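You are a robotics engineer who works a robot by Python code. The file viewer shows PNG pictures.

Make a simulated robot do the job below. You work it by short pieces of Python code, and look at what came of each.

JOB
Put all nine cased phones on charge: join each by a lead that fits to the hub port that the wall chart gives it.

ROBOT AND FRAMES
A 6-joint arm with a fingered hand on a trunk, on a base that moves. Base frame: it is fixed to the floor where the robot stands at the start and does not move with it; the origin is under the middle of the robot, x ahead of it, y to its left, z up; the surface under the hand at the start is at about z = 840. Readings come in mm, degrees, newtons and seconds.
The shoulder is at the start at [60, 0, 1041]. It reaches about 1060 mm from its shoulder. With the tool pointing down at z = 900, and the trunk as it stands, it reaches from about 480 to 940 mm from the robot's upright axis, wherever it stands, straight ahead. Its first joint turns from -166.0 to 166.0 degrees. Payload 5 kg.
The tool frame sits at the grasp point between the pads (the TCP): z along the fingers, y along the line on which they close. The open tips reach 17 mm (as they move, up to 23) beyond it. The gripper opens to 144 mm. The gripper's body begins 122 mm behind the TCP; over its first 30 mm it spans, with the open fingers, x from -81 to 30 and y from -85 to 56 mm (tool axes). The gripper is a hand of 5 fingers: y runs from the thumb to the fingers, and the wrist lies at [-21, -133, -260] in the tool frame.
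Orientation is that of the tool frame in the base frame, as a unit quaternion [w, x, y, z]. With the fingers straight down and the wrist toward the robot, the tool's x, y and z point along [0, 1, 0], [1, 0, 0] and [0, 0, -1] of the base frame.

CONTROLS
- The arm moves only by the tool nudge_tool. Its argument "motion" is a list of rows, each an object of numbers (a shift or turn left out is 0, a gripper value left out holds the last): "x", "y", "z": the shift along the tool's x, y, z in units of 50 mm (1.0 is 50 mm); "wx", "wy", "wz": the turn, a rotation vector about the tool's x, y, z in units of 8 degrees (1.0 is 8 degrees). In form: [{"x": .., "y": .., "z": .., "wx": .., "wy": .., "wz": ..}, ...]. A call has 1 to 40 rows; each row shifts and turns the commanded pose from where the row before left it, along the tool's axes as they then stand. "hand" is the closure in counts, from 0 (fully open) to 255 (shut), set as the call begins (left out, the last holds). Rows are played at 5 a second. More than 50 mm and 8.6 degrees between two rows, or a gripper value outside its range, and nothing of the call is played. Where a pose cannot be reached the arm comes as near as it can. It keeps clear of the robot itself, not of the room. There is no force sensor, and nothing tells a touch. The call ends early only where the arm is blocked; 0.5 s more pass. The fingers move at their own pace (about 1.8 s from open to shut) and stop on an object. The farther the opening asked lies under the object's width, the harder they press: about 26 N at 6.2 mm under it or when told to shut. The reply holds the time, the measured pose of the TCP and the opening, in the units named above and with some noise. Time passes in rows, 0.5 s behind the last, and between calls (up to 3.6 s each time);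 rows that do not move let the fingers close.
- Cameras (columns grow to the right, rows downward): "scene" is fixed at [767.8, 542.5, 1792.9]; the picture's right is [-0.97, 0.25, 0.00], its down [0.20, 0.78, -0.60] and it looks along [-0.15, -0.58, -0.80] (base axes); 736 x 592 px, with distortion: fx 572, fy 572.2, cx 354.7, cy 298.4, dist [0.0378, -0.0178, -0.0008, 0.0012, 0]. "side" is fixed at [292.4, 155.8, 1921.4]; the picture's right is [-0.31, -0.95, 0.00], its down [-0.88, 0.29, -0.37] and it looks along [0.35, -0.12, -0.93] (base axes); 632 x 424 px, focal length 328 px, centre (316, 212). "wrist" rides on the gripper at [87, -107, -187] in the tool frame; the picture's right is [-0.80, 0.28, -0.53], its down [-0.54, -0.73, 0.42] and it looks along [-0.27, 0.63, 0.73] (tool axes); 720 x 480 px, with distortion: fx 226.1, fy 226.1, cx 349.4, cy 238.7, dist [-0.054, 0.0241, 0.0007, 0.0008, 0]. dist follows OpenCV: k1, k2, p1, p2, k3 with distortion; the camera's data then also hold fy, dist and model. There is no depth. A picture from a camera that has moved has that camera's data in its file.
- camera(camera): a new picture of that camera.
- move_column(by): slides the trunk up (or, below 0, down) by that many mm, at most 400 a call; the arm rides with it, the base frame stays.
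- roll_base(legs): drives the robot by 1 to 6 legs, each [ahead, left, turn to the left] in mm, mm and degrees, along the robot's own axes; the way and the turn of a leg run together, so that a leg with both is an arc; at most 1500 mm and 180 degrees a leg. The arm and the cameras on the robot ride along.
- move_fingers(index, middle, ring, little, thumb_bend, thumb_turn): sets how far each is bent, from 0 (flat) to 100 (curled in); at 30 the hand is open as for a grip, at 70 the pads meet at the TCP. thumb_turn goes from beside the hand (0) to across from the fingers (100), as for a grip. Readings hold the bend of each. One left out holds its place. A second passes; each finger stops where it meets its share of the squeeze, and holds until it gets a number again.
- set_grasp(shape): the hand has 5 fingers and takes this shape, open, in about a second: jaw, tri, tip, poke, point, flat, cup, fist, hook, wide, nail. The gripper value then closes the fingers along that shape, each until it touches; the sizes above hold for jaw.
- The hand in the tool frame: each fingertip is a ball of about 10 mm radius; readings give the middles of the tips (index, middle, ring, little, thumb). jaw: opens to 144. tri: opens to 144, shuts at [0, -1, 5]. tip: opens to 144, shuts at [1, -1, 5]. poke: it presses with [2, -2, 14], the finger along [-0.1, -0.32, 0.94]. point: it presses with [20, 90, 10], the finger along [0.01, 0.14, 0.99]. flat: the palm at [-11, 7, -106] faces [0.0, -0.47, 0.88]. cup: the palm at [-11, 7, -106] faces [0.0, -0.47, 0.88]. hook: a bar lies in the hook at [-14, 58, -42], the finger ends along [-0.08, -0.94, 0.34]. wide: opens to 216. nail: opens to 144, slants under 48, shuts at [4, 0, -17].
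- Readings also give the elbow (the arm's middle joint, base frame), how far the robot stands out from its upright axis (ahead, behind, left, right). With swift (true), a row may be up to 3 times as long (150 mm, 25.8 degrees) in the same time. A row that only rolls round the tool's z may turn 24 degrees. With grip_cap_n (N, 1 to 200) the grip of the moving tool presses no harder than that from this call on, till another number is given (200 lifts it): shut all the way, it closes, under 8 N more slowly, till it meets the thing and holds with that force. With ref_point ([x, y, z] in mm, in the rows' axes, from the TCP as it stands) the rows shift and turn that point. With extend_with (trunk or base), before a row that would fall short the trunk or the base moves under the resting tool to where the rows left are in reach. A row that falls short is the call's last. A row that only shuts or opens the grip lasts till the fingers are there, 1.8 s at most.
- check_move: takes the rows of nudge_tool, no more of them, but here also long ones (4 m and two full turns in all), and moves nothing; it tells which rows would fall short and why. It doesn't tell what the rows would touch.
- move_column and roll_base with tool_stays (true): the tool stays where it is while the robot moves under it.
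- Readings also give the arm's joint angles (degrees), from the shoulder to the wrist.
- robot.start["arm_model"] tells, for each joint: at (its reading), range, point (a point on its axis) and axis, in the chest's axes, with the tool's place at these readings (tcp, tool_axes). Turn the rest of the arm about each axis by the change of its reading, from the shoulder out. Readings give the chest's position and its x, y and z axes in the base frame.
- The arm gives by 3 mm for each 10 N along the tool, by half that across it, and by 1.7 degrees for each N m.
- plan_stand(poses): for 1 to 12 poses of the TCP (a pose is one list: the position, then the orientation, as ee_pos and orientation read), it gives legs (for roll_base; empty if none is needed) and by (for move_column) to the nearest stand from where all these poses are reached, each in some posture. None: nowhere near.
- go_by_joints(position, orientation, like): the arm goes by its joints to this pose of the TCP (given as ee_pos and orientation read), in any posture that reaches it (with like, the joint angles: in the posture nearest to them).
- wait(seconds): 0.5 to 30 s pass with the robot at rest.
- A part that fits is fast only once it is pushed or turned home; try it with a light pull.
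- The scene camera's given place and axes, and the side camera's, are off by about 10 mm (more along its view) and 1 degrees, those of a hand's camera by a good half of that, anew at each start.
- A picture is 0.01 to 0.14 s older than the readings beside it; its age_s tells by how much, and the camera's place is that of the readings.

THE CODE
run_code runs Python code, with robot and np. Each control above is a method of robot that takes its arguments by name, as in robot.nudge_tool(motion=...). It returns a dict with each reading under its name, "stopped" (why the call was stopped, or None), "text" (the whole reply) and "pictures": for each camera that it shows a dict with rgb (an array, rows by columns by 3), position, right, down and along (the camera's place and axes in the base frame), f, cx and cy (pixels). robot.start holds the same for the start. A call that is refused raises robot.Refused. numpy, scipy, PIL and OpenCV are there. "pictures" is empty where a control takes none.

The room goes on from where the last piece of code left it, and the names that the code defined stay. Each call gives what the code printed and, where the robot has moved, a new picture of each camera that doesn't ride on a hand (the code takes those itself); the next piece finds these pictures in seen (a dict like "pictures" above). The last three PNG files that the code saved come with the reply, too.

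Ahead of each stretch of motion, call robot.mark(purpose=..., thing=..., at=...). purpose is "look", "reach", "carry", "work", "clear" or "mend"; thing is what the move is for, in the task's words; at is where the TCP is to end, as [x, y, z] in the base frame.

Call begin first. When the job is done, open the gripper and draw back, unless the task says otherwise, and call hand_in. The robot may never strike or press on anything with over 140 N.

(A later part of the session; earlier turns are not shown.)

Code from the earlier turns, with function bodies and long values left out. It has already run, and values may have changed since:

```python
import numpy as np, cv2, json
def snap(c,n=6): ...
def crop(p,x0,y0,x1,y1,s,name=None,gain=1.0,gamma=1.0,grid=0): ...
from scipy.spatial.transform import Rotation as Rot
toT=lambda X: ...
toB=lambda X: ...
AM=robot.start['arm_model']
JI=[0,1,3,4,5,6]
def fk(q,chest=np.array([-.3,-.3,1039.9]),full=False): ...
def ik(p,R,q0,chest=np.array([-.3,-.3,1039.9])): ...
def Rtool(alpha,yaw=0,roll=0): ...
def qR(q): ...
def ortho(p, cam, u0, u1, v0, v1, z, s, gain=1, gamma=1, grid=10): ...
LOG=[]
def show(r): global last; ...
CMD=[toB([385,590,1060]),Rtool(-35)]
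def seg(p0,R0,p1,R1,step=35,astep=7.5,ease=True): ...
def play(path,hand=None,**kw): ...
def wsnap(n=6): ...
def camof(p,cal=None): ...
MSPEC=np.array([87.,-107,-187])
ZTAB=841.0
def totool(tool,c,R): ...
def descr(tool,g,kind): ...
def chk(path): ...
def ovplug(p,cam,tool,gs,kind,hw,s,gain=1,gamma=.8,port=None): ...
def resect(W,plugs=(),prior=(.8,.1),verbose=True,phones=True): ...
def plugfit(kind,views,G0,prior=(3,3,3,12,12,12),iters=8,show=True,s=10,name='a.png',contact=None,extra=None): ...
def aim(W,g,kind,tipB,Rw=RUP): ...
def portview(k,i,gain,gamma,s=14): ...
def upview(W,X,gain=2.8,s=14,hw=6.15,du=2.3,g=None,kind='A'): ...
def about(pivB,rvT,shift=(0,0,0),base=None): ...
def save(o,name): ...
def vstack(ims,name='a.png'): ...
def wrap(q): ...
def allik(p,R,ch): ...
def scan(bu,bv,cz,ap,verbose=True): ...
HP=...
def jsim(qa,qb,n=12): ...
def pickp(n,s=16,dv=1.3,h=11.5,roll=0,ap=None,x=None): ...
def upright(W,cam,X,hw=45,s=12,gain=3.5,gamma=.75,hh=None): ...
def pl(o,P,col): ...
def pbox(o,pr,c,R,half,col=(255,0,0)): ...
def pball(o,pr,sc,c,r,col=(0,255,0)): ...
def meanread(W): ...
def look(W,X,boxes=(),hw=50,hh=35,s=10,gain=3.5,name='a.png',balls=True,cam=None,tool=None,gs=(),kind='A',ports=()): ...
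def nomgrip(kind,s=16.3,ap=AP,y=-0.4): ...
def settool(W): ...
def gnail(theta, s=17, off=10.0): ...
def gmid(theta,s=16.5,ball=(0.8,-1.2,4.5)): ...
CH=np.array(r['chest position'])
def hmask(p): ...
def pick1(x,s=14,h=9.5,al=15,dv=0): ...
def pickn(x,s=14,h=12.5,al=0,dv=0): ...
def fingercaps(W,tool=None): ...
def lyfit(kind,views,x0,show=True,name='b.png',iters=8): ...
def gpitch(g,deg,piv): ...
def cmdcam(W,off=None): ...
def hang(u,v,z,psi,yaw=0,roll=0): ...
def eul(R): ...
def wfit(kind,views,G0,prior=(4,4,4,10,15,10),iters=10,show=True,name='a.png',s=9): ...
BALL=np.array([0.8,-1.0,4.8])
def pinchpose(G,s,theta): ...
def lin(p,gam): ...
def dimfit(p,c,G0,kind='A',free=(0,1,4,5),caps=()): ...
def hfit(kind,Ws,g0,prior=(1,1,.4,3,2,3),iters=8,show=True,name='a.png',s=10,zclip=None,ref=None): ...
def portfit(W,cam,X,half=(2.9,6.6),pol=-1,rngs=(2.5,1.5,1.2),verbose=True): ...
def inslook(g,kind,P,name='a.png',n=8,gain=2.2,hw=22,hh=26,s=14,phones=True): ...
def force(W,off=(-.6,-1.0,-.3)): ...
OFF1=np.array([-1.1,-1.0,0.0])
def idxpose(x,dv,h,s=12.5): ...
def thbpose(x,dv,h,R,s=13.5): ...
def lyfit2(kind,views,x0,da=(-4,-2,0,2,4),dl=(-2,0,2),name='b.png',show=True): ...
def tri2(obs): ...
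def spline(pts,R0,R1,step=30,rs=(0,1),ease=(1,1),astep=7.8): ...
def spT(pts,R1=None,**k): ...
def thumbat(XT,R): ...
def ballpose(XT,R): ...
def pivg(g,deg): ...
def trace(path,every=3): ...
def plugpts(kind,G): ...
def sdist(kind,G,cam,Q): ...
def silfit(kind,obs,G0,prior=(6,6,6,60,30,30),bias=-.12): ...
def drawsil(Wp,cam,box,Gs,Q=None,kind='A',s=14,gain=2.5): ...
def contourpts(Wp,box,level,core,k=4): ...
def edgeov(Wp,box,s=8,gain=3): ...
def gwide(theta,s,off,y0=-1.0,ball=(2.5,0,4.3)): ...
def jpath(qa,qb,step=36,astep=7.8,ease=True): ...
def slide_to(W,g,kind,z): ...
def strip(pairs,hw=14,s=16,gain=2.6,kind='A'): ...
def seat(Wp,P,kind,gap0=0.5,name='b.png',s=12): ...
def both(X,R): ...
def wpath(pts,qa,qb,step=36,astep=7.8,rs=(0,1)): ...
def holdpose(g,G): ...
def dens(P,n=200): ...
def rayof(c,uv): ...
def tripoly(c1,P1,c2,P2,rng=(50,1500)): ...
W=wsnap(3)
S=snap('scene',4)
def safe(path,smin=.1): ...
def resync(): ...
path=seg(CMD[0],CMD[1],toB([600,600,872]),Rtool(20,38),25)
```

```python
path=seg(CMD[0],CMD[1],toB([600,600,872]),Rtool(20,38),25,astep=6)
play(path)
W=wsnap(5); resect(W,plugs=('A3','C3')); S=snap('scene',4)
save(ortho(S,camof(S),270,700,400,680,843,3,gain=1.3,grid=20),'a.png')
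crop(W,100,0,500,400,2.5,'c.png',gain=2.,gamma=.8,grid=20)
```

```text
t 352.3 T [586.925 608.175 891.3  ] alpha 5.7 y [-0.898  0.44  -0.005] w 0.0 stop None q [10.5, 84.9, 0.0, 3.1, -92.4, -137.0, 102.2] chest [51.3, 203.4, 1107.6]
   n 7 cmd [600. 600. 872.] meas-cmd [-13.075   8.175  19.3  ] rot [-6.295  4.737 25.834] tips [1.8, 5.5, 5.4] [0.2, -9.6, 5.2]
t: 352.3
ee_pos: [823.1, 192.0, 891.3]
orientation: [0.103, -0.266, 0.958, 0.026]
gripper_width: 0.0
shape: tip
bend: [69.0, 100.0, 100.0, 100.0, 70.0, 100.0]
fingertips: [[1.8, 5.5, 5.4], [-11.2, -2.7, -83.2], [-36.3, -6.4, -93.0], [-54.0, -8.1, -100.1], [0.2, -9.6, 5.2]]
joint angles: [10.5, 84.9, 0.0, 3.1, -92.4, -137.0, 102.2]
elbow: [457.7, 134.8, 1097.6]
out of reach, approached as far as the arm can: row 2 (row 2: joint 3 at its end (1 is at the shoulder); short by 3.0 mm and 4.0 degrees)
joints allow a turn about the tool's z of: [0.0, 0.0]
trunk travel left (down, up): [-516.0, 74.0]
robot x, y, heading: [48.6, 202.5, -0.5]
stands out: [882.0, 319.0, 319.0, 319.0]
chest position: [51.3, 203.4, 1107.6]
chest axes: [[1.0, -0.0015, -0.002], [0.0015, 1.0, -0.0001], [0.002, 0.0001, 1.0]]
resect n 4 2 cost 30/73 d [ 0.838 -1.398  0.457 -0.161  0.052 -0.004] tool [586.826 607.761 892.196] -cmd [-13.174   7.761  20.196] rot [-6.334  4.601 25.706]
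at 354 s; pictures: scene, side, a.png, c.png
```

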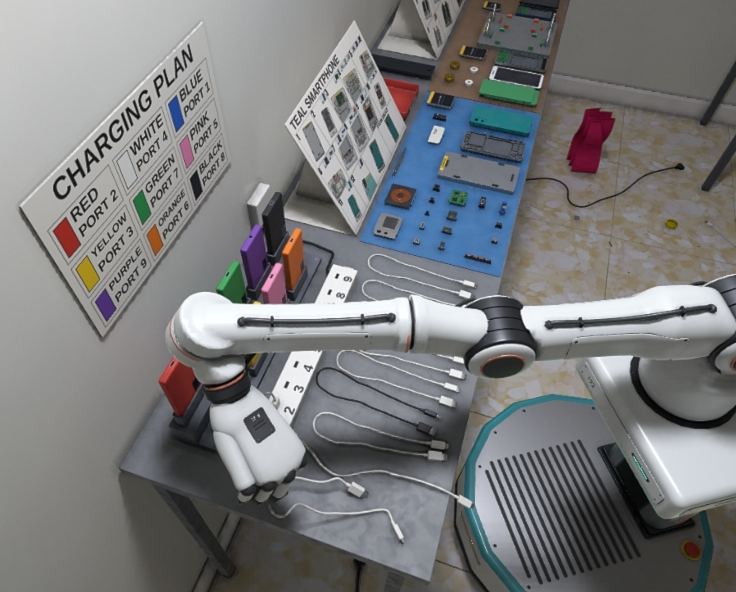

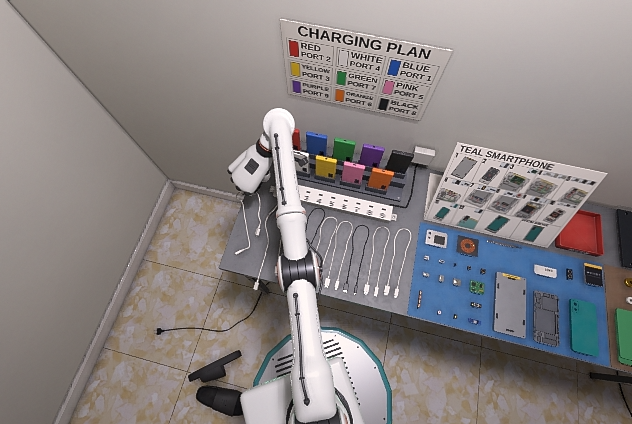

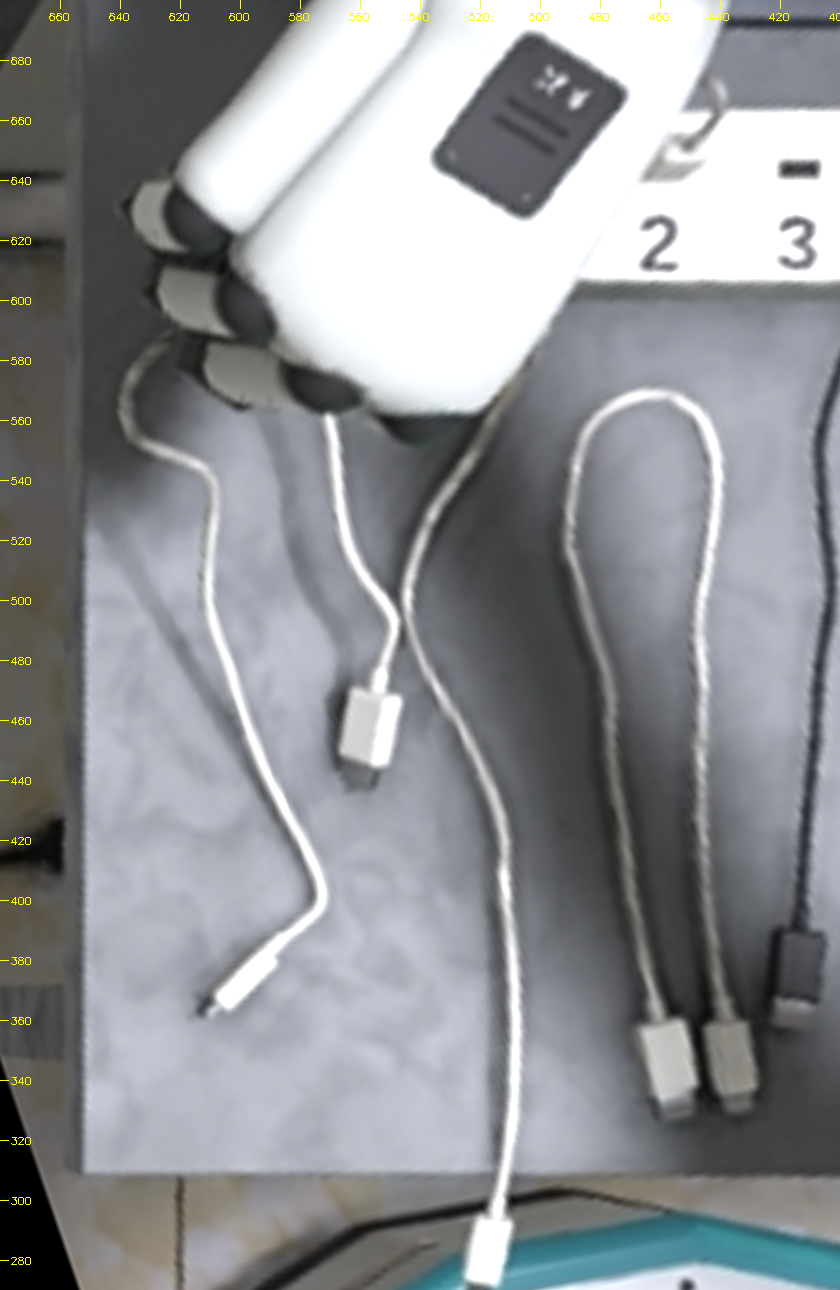

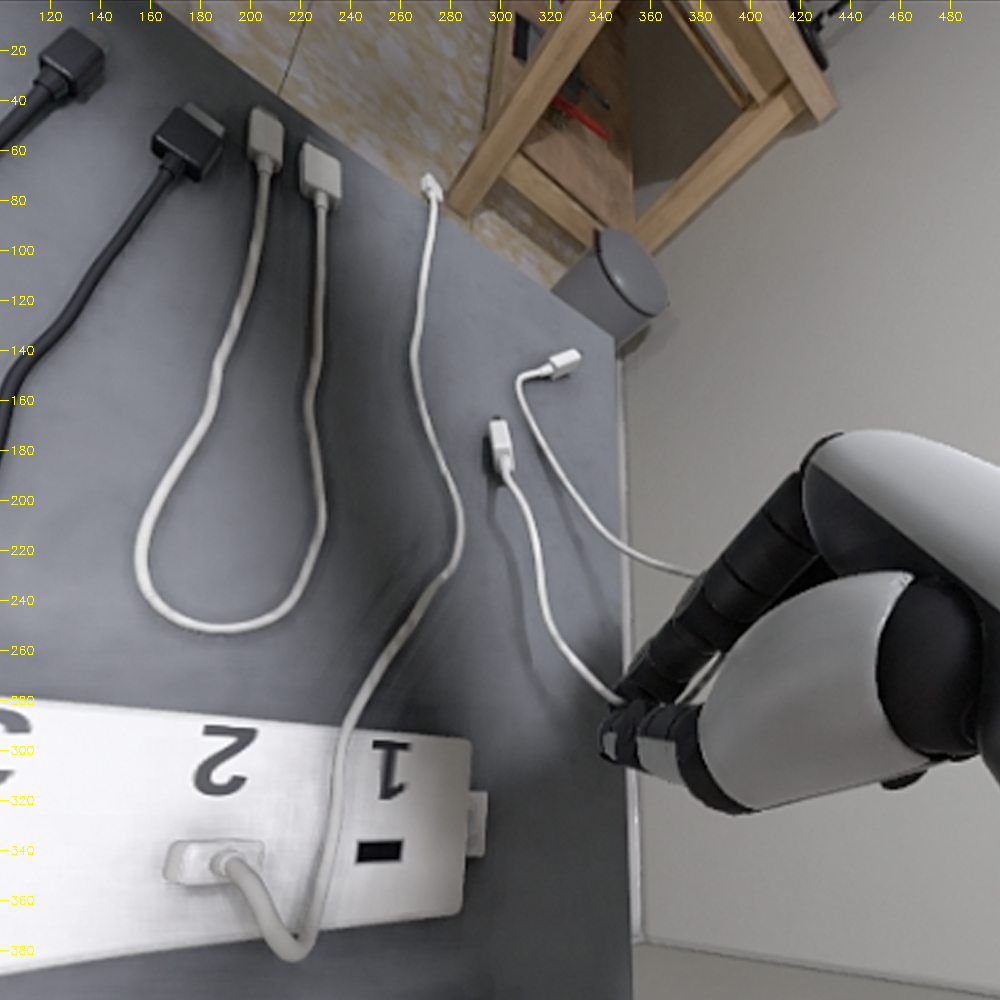

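```python
resync()
qa=np.array(last['joint angles'],float); ch=np.array(last['chest position'])
for X,Rr in [((600,600,880),Rtool(20,38)),((595,603,885),Rtool(14,55)),((590,603,890),Rtool(14,58))]:
    qb,e,s=ik(toB(X),Rr,np.array([14,52,0,67,-112,-77,64.]),ch); print(X,qb.round(),e,s)
    print([toT(fk(qa+(qb-qa)*t,ch)[0]).round() for t in np.linspace(0,1,7)])
print([ (l['t'],l['text'][:100]) for l in LOG if 'joints' in l.get('text','')[:60]])
```

```text
resync [586.925 608.175 891.3  ]
(600, 600, 880) [  14.   52.    0.   67. -112.  -77.   64.] 3.624870301013573e-05 0.2671680056073199
[array([586., 611., 895.]), array([590., 625., 900.]), array([595., 633., 903.]), array([599., 636., 902.]), array([603., 631., 898.]), array([603., 619., 890.]), array([600., 600., 880.])]
(595, 603, 885) [  12.   66.    0.   40. -109. -107.   79.] 7.815307923459703e-05 0.1449407839515048
[array([586., 611., 895.]), array([589., 614., 895.]), array([591., 615., 895.]), array([593., 615., 894.]), array([595., 613., 892.]), array([595., 609., 889.]), array([595., 603., 885.])]
(590, 603, 890) [  12.   66.    0.   38. -108. -110.   79.] 8.112970235646205e-07 0.1357511536687505
[array([586., 611., 895.]), array([588., 613., 896.]), array([590., 614., 896.]), array([591., 613., 896.]), array([592., 611., 895.]), array([591., 608., 893.]), array([590., 603., 890.])]
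[]
at 354 s; pictures: none, as the robot has not moved
```

```python
Rr=Rtool(14,55); X=toB([595,601,871]); qb,e,s=ik(X,Rr,np.array([14,52,0,67,-112,-77,64.]),ch)
qq=Rot.from_matrix(Rr).as_quat(); qq=[qq[3],qq[0],qq[1],qq[2]]
try:
    r=robot.go_by_joints(position=X.tolist(),orientation=[float(a) for a in qq],like=qb.tolist()); show(r); CMD[0],CMD[1]=X.copy(),Rr.copy(); LOG[-1]['cmd']=(X.copy(),Rr.copy())
except robot.Refused as e: print('refused',e)
W=wsnap(5); resect(W,plugs=('A3','C3')); S=snap('scene',4)
save(ortho(S,camof(S),270,700,400,680,843,3,gain=1.3,grid=20),'a.png')
crop(W,100,0,500,400,2.5,'c.png',gain=2.,gamma=.8,grid=20)
```

```text
t 356.3 T [594.924 600.962 872.1  ] alpha 7.9 y [-0.818  0.575  0.006] w 0.0 stop None q [12.4, 66.7, 0.0, 40.2, -109.2, -105.5, 77.5] chest [51.4, 203.1, 1109.3]
resect n 5 2 cost 59/88 d [ 0.04  -1.766 -0.136 -0.297  0.008  0.053] tool [594.897 600.123 873.287] -cmd [-0.103 -0.877  2.287] rot [-0.034 -0.073 -0.318]
at 356 s; pictures: scene, side, a.png, c.png
```

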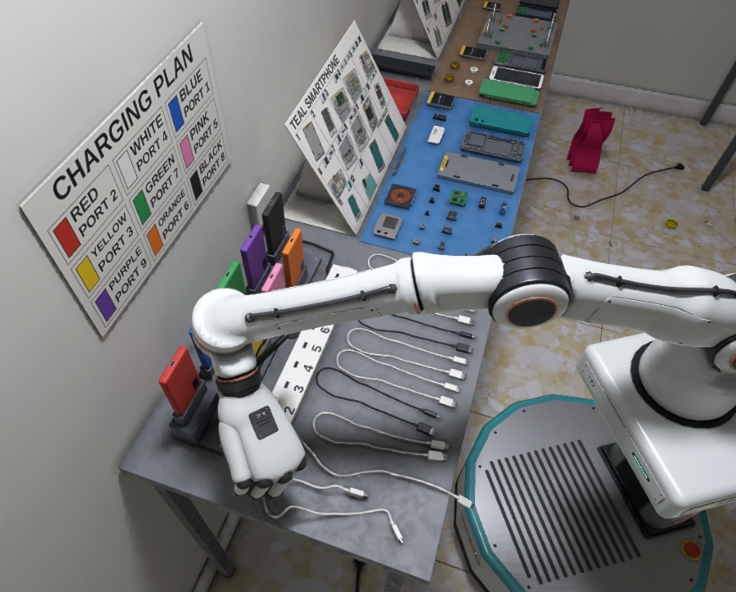

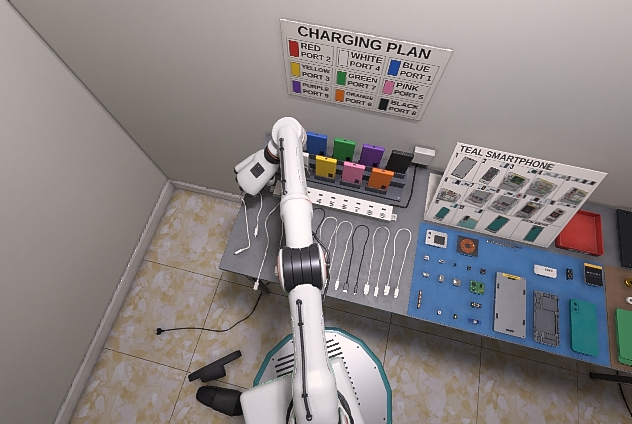

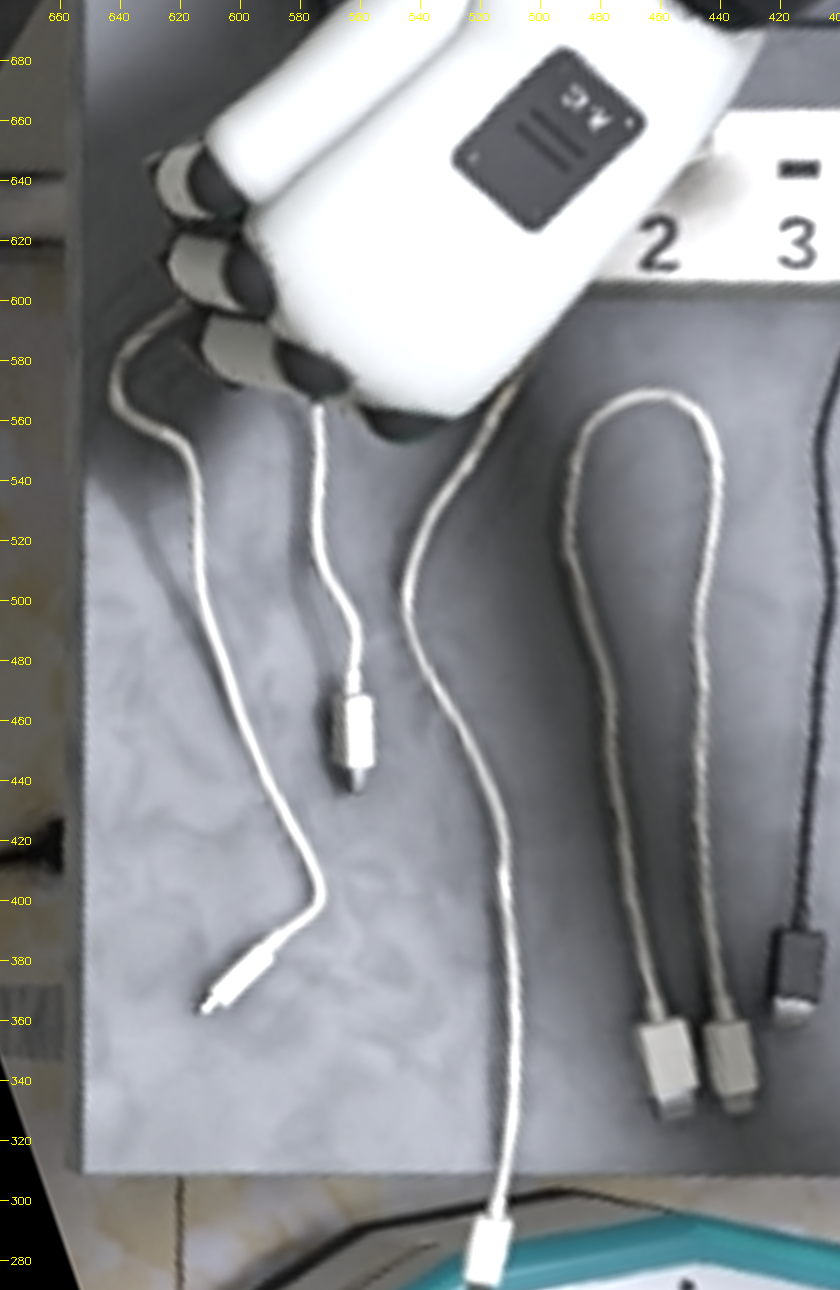

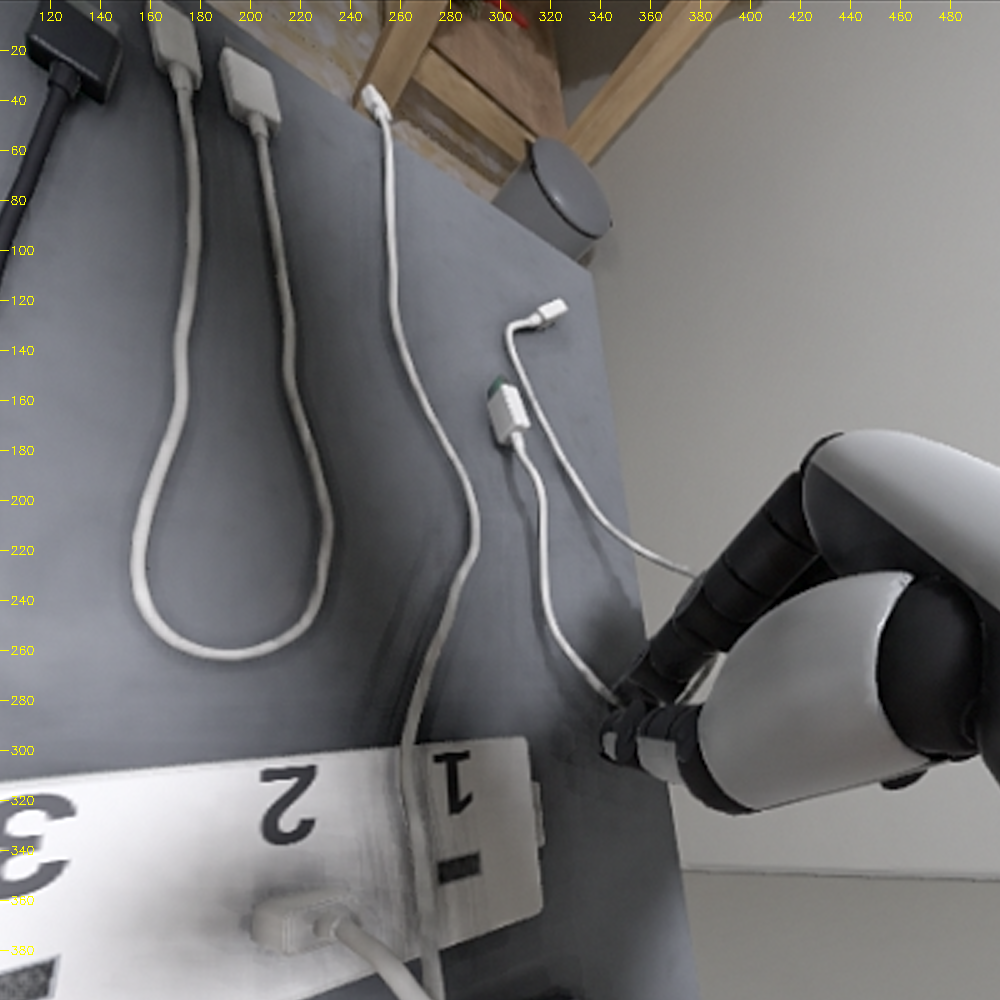

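```python
path=safe(seg(CMD[0],CMD[1],toB([595,591,864]),Rtool(15,50),12)); play(path)
robot.mark(purpose='clear',thing="lead 1's cord, laid back on the table",at=toB([575,588,915]).tolist())
path=safe([tuple(CMD)]*2+seg(CMD[0],CMD[1],toB([580,588,915]),Rtool(12,38),22)); play(path,212,grip_cap_n=26)
W=wsnap(5); resect(W,plugs=('A3','C3')); S=snap('scene',4)
save(ortho(S,camof(S),270,700,400,680,843,3,gain=1.3,grid=20),'a.png')
crop(W,100,0,500,400,2.5,'c.png',gain=2.,gamma=.8,grid=20)
```

```text
rows 2 jstep 6 smin 0.18 [  13.   62.   46. -112. -100.   72.] [  14.   64.   51. -111.  -96.   74.] cam z 1022
t 357.2 T [595.331 590.388 864.3  ] alpha 9.9 y [-0.767  0.642 -0.001] w 0.0 stop None q [13.5, 61.2, 0.0, 50.7, -111.7, -96.0, 72.1] chest [51.2, 201.9, 1102.0]
   n 2 cmd [595. 591. 864.] meas-cmd [ 0.331 -0.612  0.3  ] rot [ 0.032 -0.12   0.055] tips [1.8, 5.5, 5.4] [0.2, -9.6, 5.2]
   rows 6 jstep 4 smin 0.20 [  13.   51.   51. -114.  -96.   72.] [  14.   61.   62. -112.  -88.   80.] cam z 1022
t 359.5 T [579.66  588.471 914.5  ] alpha 9.5 y [-0.615  0.789 -0.001] w 23.5 stop None q [13.2, 50.7, 0.0, 61.9, -113.8, -88.3, 79.8] chest [51.0, 201.9, 1102.0]
   n 6 cmd [580. 588. 915.] meas-cmd [-0.34   0.471 -0.5  ] rot [-0.089  0.003 -0.05 ] tips [0.7, 23.6, 5.2] [0.3, -23.6, 3.9]
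resect n 3 2 cost 61/121 d [-0.821 -0.794  0.325  0.115 -0.051  0.056] tool [578.865 587.136 915.661] -cmd [-1.135 -0.864  0.661] rot [-0.199  0.022 -0.032]
at 359 s; pictures: scene, side, a.png, c.png
```

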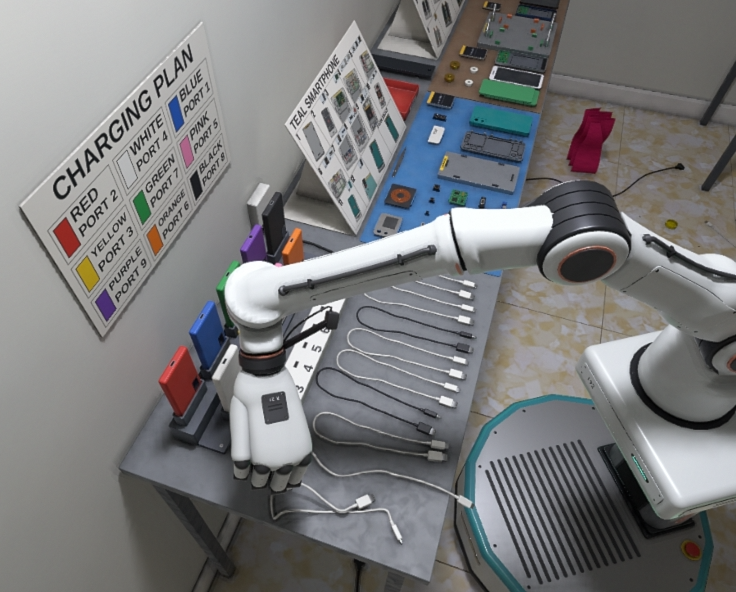

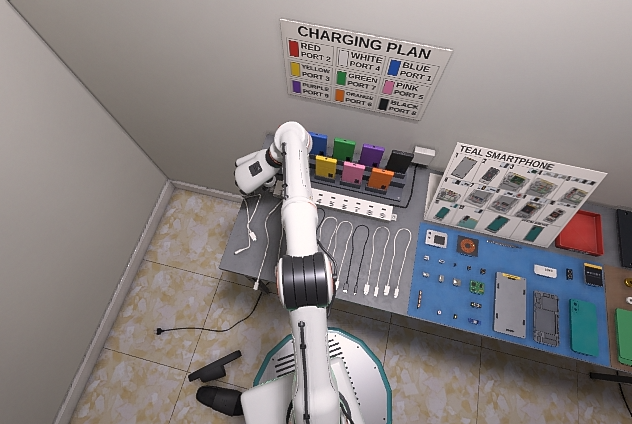

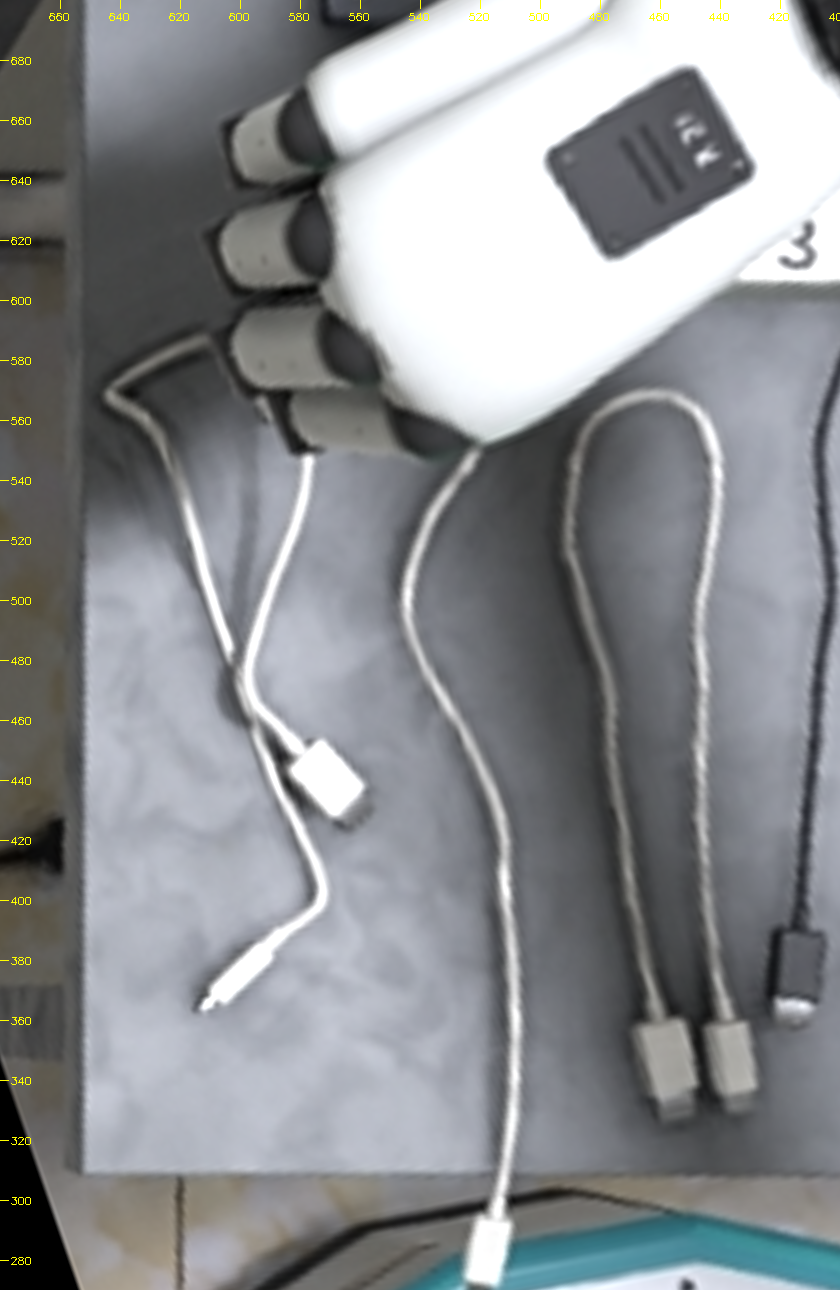

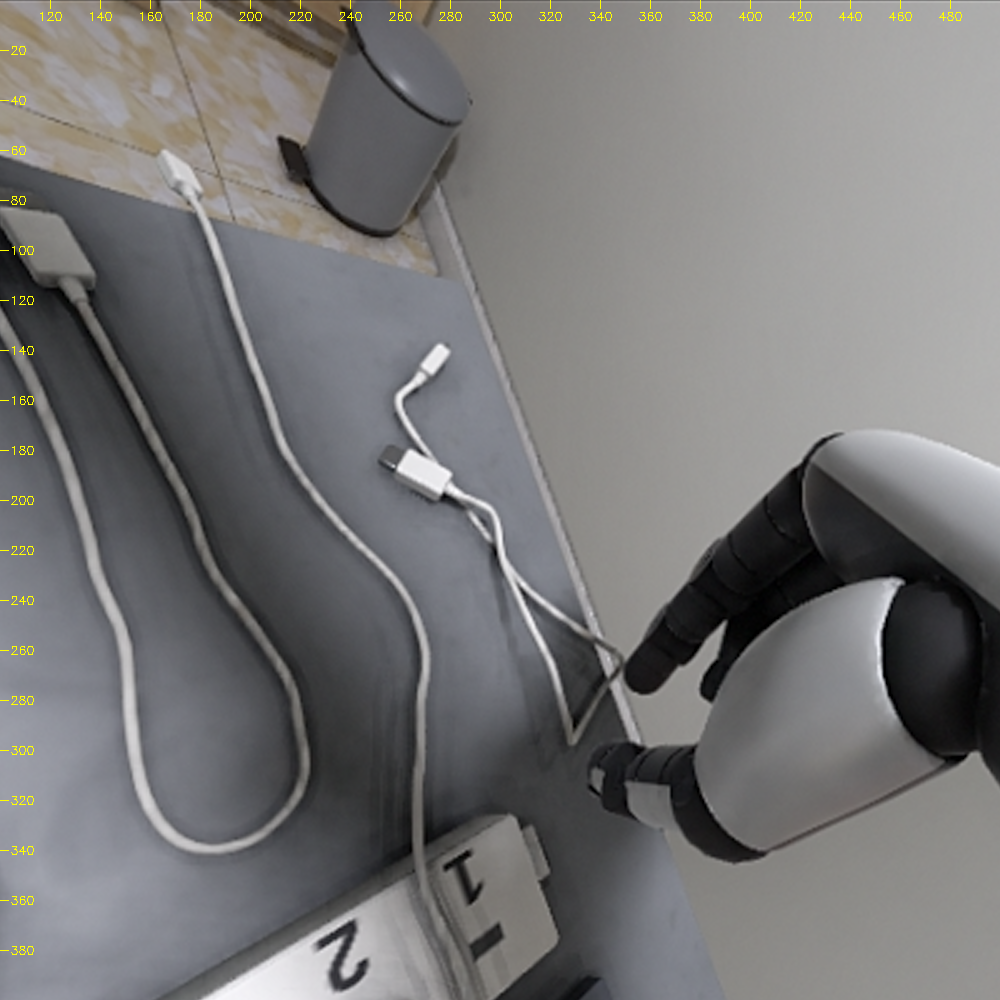

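```python
S=snap('scene',10); cS=camof(S)
G=wfit('A',[(W,W['camr']),(S,cS)],hang(440,572,847,12,45,0),prior=(5,5,5,25,20,20),iters=12)
G=wfit('A',[(W,W['camr']),(S,cS)],G,prior=(5,5,5,25,20,20),iters=8)
GC=wfit('C',[(W,W['camr']),(S,cS)],hang(374,599,847,0,-45,80),prior=(5,5,5,25,20,20),iters=12,name='b.png')
```

```text
wfit A c [440.167 573.838 847.807] psi,yaw,roll [12.371 45.57   1.771] cost 1.93 sd [0.018 0.02  0.027 0.203 0.15  0.102]
wfit A c [440.187 573.847 847.807] psi,yaw,roll [12.393 45.63   1.681] cost 1.92 sd [0.019 0.02  0.027 0.204 0.148 0.101]
wfit C c [375.151 601.245 846.616] psi,yaw,roll [  0.552 -46.063  81.03 ] cost 2.03 sd [0.045 0.045 0.014 0.193 0.079 0.203]
at 359 s; pictures: a.png, b.png
```

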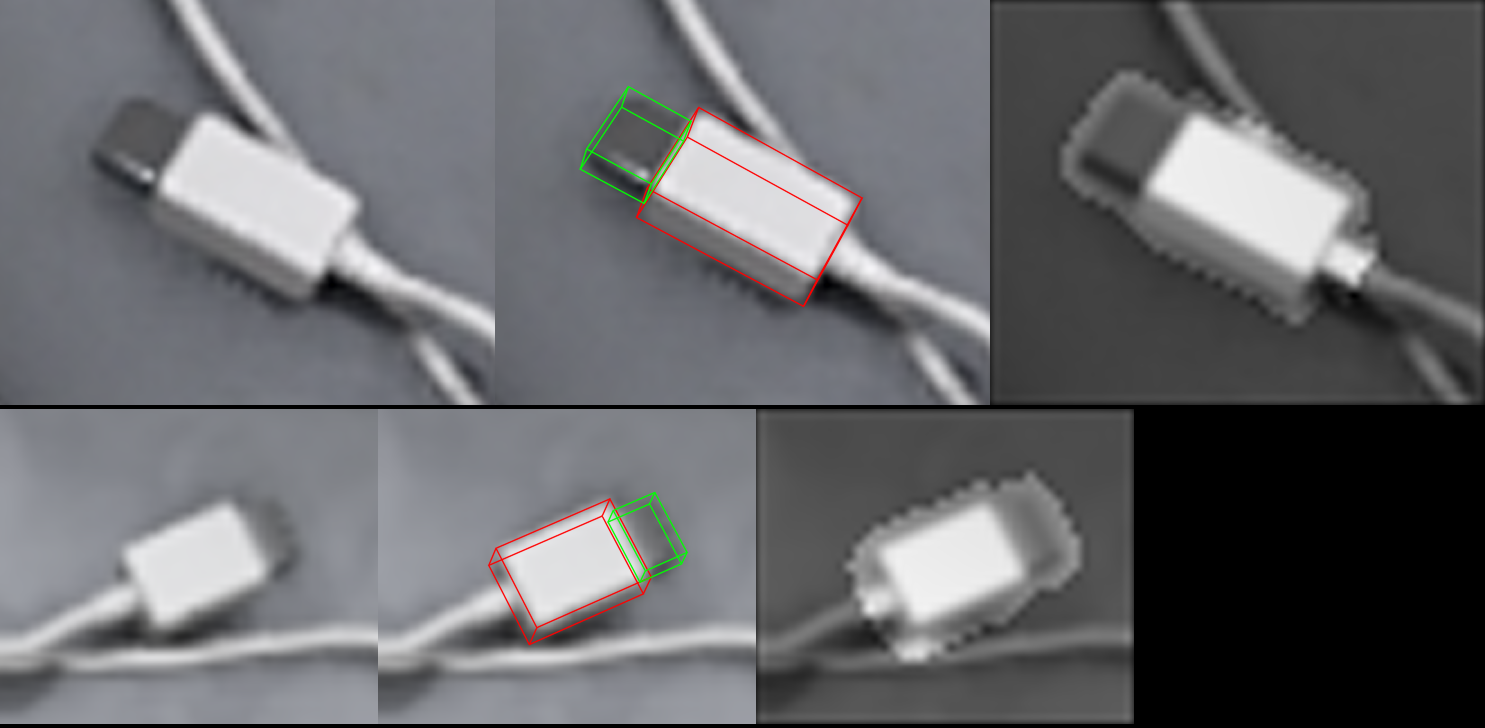

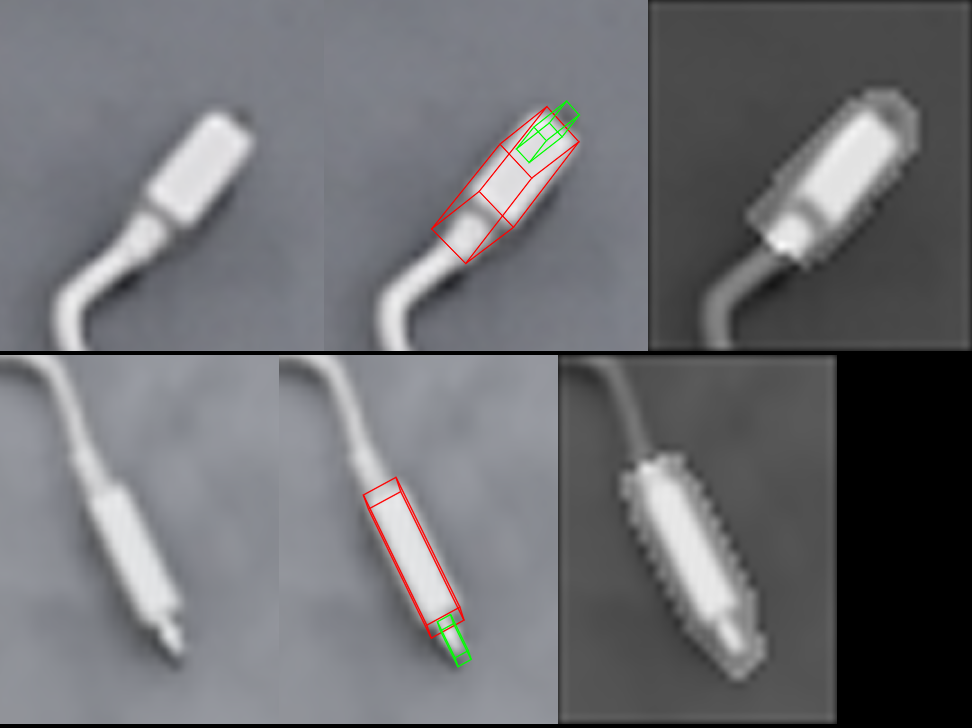

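```python
for l in LOG:
    if l.get('shape')=='tip' and 10<l['gripper_width']<14.5: print(l['t'],l['gripper_width'],l['fingertips'][0],l['fingertips'][4])
def tablepinch(G,s,al,h=11.8,roll=-3):
    yaw=eul(G[1])[1]; R=Rtool(al,yaw,roll); b=G[0]+G[1][:,0]*(s-12); b=np.r_[b[:2],ZTAB+h]
    return b-R@BALL-toB(OFF1),R
for al in (-25,-30,-35,-40):
    p,R=tablepinch(G,17,al); print(al,toT(p),both(toT(p),R), 'idx,thumb h',[(p+toB(OFF1)+R@np.array(t))[2]-ZTAB for t in ([.8,17,5.5],[.3,-18,7.2])])
print(ZTAB,HP.shape)
H=np.array([toT(p+R@h) for h in HP]); print(H.round())
```

```text
68.8 11.0 [1.2, 14.1, 5.1] [-0.7, -15.4, 2.9]
99.7 12.2 [0.7, 15.3, 4.8] [-0.1, -18.0, 4.4]
100.3 12.4 [0.7, 15.3, 4.8] [-1.5, -18.0, 3.2]
101.4 12.0 [3.0, 14.0, 4.6] [-0.4, -17.0, 3.1]
161.6 13.5 [1.0, 13.3, 4.0] [-0.3, -17.4, 3.8]
163.3 13.6 [1.8, 13.6, 4.9] [-0.3, -17.4, 3.8]
166.3 13.6 [1.8, 13.6, 4.9] [-0.3, -17.4, 3.8]
167.3 13.7 [1.8, 13.6, 4.9] [-0.3, -17.4, 3.8]
168.5 12.8 [0.6, 14.4, 5.3] [0.2, -16.4, 4.7]
169.4 12.8 [0.6, 14.4, 5.3] [0.2, -16.4, 4.7]
170.4 12.8 [0.6, 14.4, 5.3] [-1.4, -15.8, 3.7]
171.2 12.9 [0.6, 14.4, 5.3] [0.2, -16.3, 4.6]
172.1 13.0 [1.3, 13.3, 4.8] [-0.2, -16.0, 2.4]
173.0 12.9 [1.7, 14.9, 5.3] [1.5, -16.1, 3.5]
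-25 [445.763 581.151 856.754] [   4   66   47 -110 -123  122] s0.17 | [   4   66   46  -16  123 -143] s0.18 idx,thumb h [np.float64(10.224406781027938), np.float64(10.306533980168638)]
-30 [446.01  581.384 856.499] [   3   73   35 -102 -136  136] s0.11 | [   3   73   35  -24  136 -147] s0.12 idx,thumb h [np.float64(10.252565805380073), np.float64(10.364441361880836)]
-35 [446.241 581.6   856.216] [   3   86   12  -72 -169  172] s0.00 | [   3   87   11  -52  172 -168] s0.00 idx,thumb h [np.float64(10.285332190209829), np.float64(10.440045451524497)]
-40 [446.455 581.795 855.906] [   3   87   13  -75 -167  172] s0.00 | [   3   90    6  -42  165 -154] s0.02 idx,thumb h [np.float64(10.32245656354371), np.float64(10.532770856326692)]
841.0 (11, 3)
[[ 442.  577.  848.]
 [ 362.  628.  873.]
 [ 441.  702.  822.]
 [ 598.  656.  921.]
 [ 537.  547.  959.]
 [ 553.  553. 1060.]
 [ 555.  538. 1086.]
 [ 663.  627. 1048.]
 [ 514.  516.  861.]
 [ 427.  655.  951.]
 [ 493.  714.  877.]]
at 359 s; pictures: none, as the robot has not moved
```

```python
p,R=tablepinch(G,17,-27)
robot.mark(purpose='reach',thing="lead 1's hub plug (came out of port 1)",at=p.tolist())
path=safe(spline([CMD[0],toB([520,585,915]),p+[0,0,26]],CMD[1],R,step=28)); play(path,206)
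W=wsnap(6); resect(W,plugs=('A3','C3')); S=snap('scene',6); cS=camof(S)
G1=wfit('A',[(W,W['camr'])],G,prior=(.5,.5,.5,3,3,3),iters=6)
look(W,G[0],hw=50,hh=35,s=8,gain=2.5,name='b.png',gs=[totool(W['tool'],*G)],tool=W['tool']);
```

```text
rows 8 jstep 9 smin 0.14 [   3.   51.   42. -115. -131.   83.] [  13.   67.   62. -106.  -90.  130.] cam z 1087
t 361.5 T [446.551 580.876 883.1  ] alpha -17.6 y [-0.714  0.698 -0.058] w 26.4 stop None q [3.3, 66.3, 0.0, 42.7, -106.2, -130.1, 129.5] chest [51.2, 202.2, 1102.0]
   n 8 cmd [445.863 581.247 882.656] meas-cmd [ 0.688 -0.371  0.444] rot [-0.335 -0.12  -0.011] tips [-1.3, 23.7, 5.4] [0.1, -24.9, 4.1]
resect n 1 2 cost 23/64 d [ 0.562 -0.956 -1.026 -0.02   0.013  0.011] tool [445.973 581.474 885.434] -cmd [0.109 0.227 2.778] rot [-0.327 -0.249  0.049]
wfit A c [440.204 575.47  848.68 ] psi,yaw,roll [17.013 45.584 -0.157] cost 1.75 sd [0.07  0.08  0.176 0.894 0.596 0.323]
at 361 s; pictures: scene, side, a.png, b.png
```

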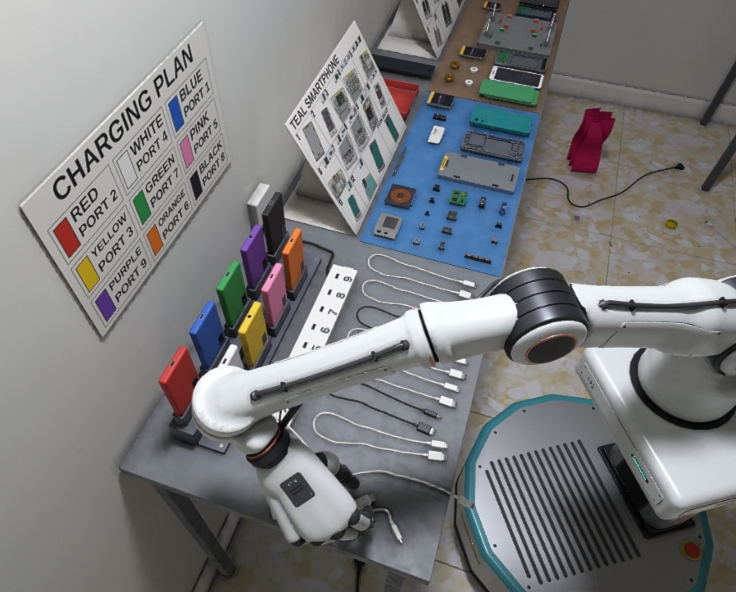

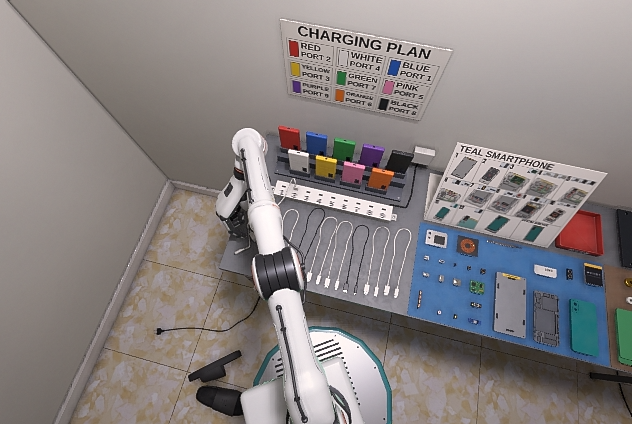

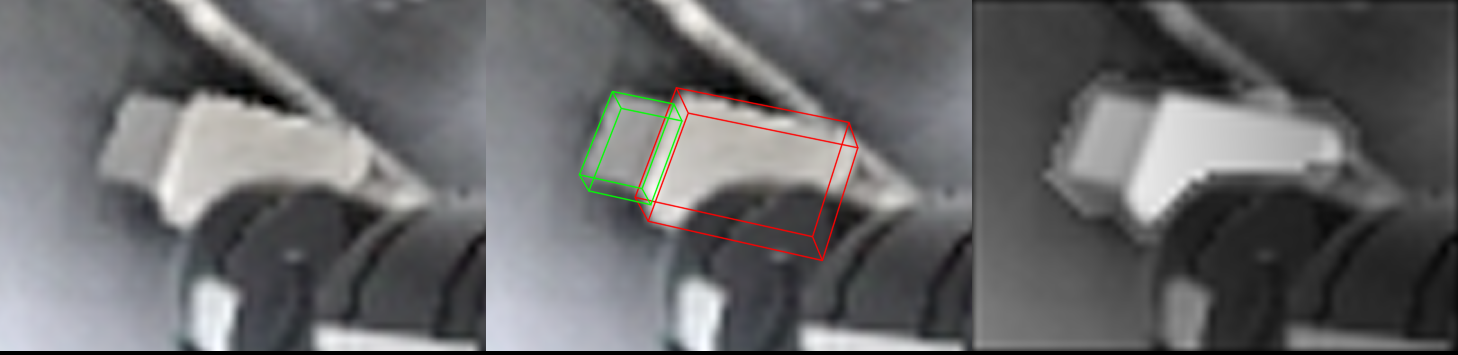

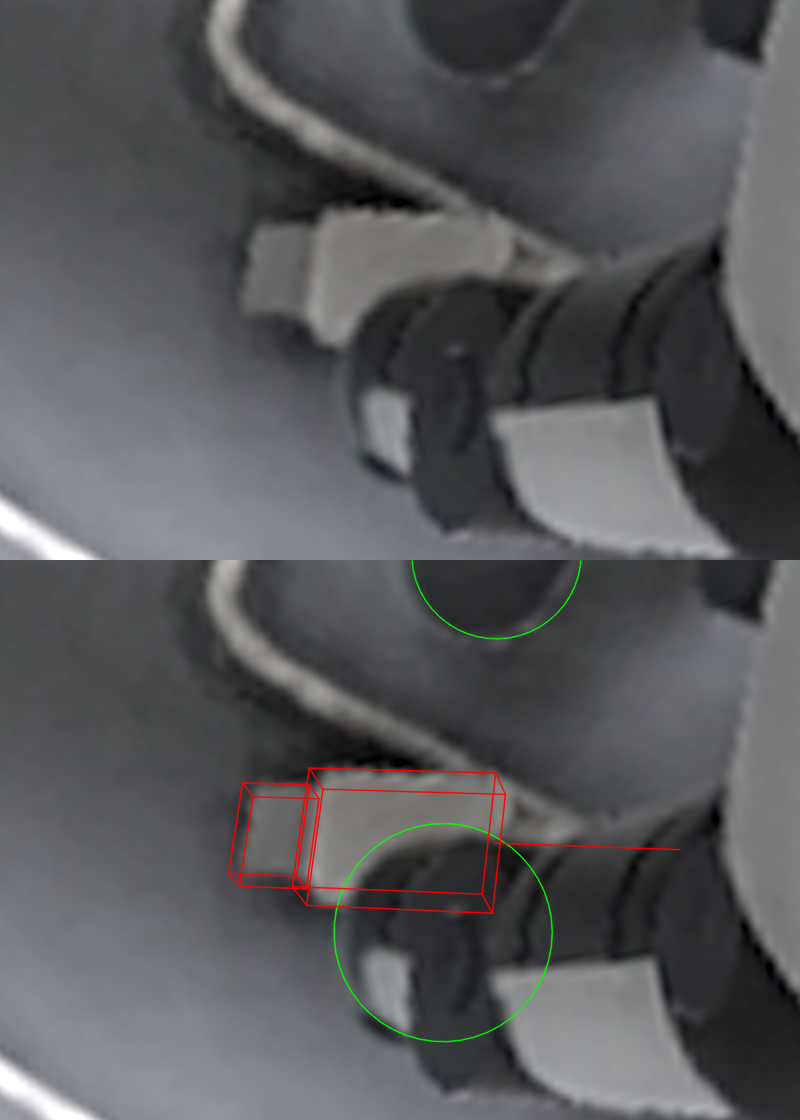

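```python
p2=p+toB([-.8,.3,-1.8])
play(safe(seg(CMD[0],CMD[1],p2,R,14)))
play([tuple(CMD)],255,grip_cap_n=14)
W=wsnap(6); resect(W,plugs=('A3','C3'))
g=hfit('A',[W],totool(W['tool'],*G),prior=(2,2,2,5,8,5),iters=10)
descr(W['tool'],g,'A')
```

```text
rows 3 jstep 1 smin 0.14 [   3.   67.   42. -108. -130.  127.] [   3.   69.   42. -106. -127.  129.] cam z 1066
t 362.6 T [443.83  582.689 858.1  ] alpha -17.9 y [-0.714  0.699 -0.048] w 26.3 stop None q [3.3, 68.6, 0.0, 42.3, -107.4, -127.8, 127.0] chest [50.7, 202.3, 1102.1]
   n 3 cmd [445.063 581.547 854.856] meas-cmd [-1.233  1.142  3.244] rot [ 0.136  0.23  -0.043] tips [0.2, 22.9, 4.6] [0.1, -24.9, 4.1]
t 364.1 T [443.86  582.827 860.3  ] alpha -17.8 y [-0.711  0.701 -0.053] w 5.3 stop None q [3.2, 68.4, 0.0, 42.2, -107.6, -127.6, 127.2] chest [50.0, 203.6, 1103.9]
   n 1 cmd [445.063 581.547 854.856] meas-cmd [-1.203  1.281  5.444] rot [-0.005 -0.035 -0.206] tips [2.1, 10.3, 4.7] [1.9, -11.6, 3.0]
resect n 1 2 cost 27/67 d [ 2.244 -0.536 -1.048 -0.082  0.024  0.007] tool [444.705 583.464 861.582] -cmd [-0.359  1.917  6.726] rot [-0.075 -0.119  0.008]
hfit d [0.358 1.799 0.929 8.142 6.632 3.08 ] cost 1.15 tip [20.452 -2.253 27.353] balls [ 7.6 12.6  6.3] [ 7.4 -8.5 12.4]
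   centre [439.018 575.185 848.842] tip [425.486 559.412 846.626] axis [64.7 75.5 10.6] wide [-76.  63.  16.]
at 365 s; pictures: scene, side, a.png
```

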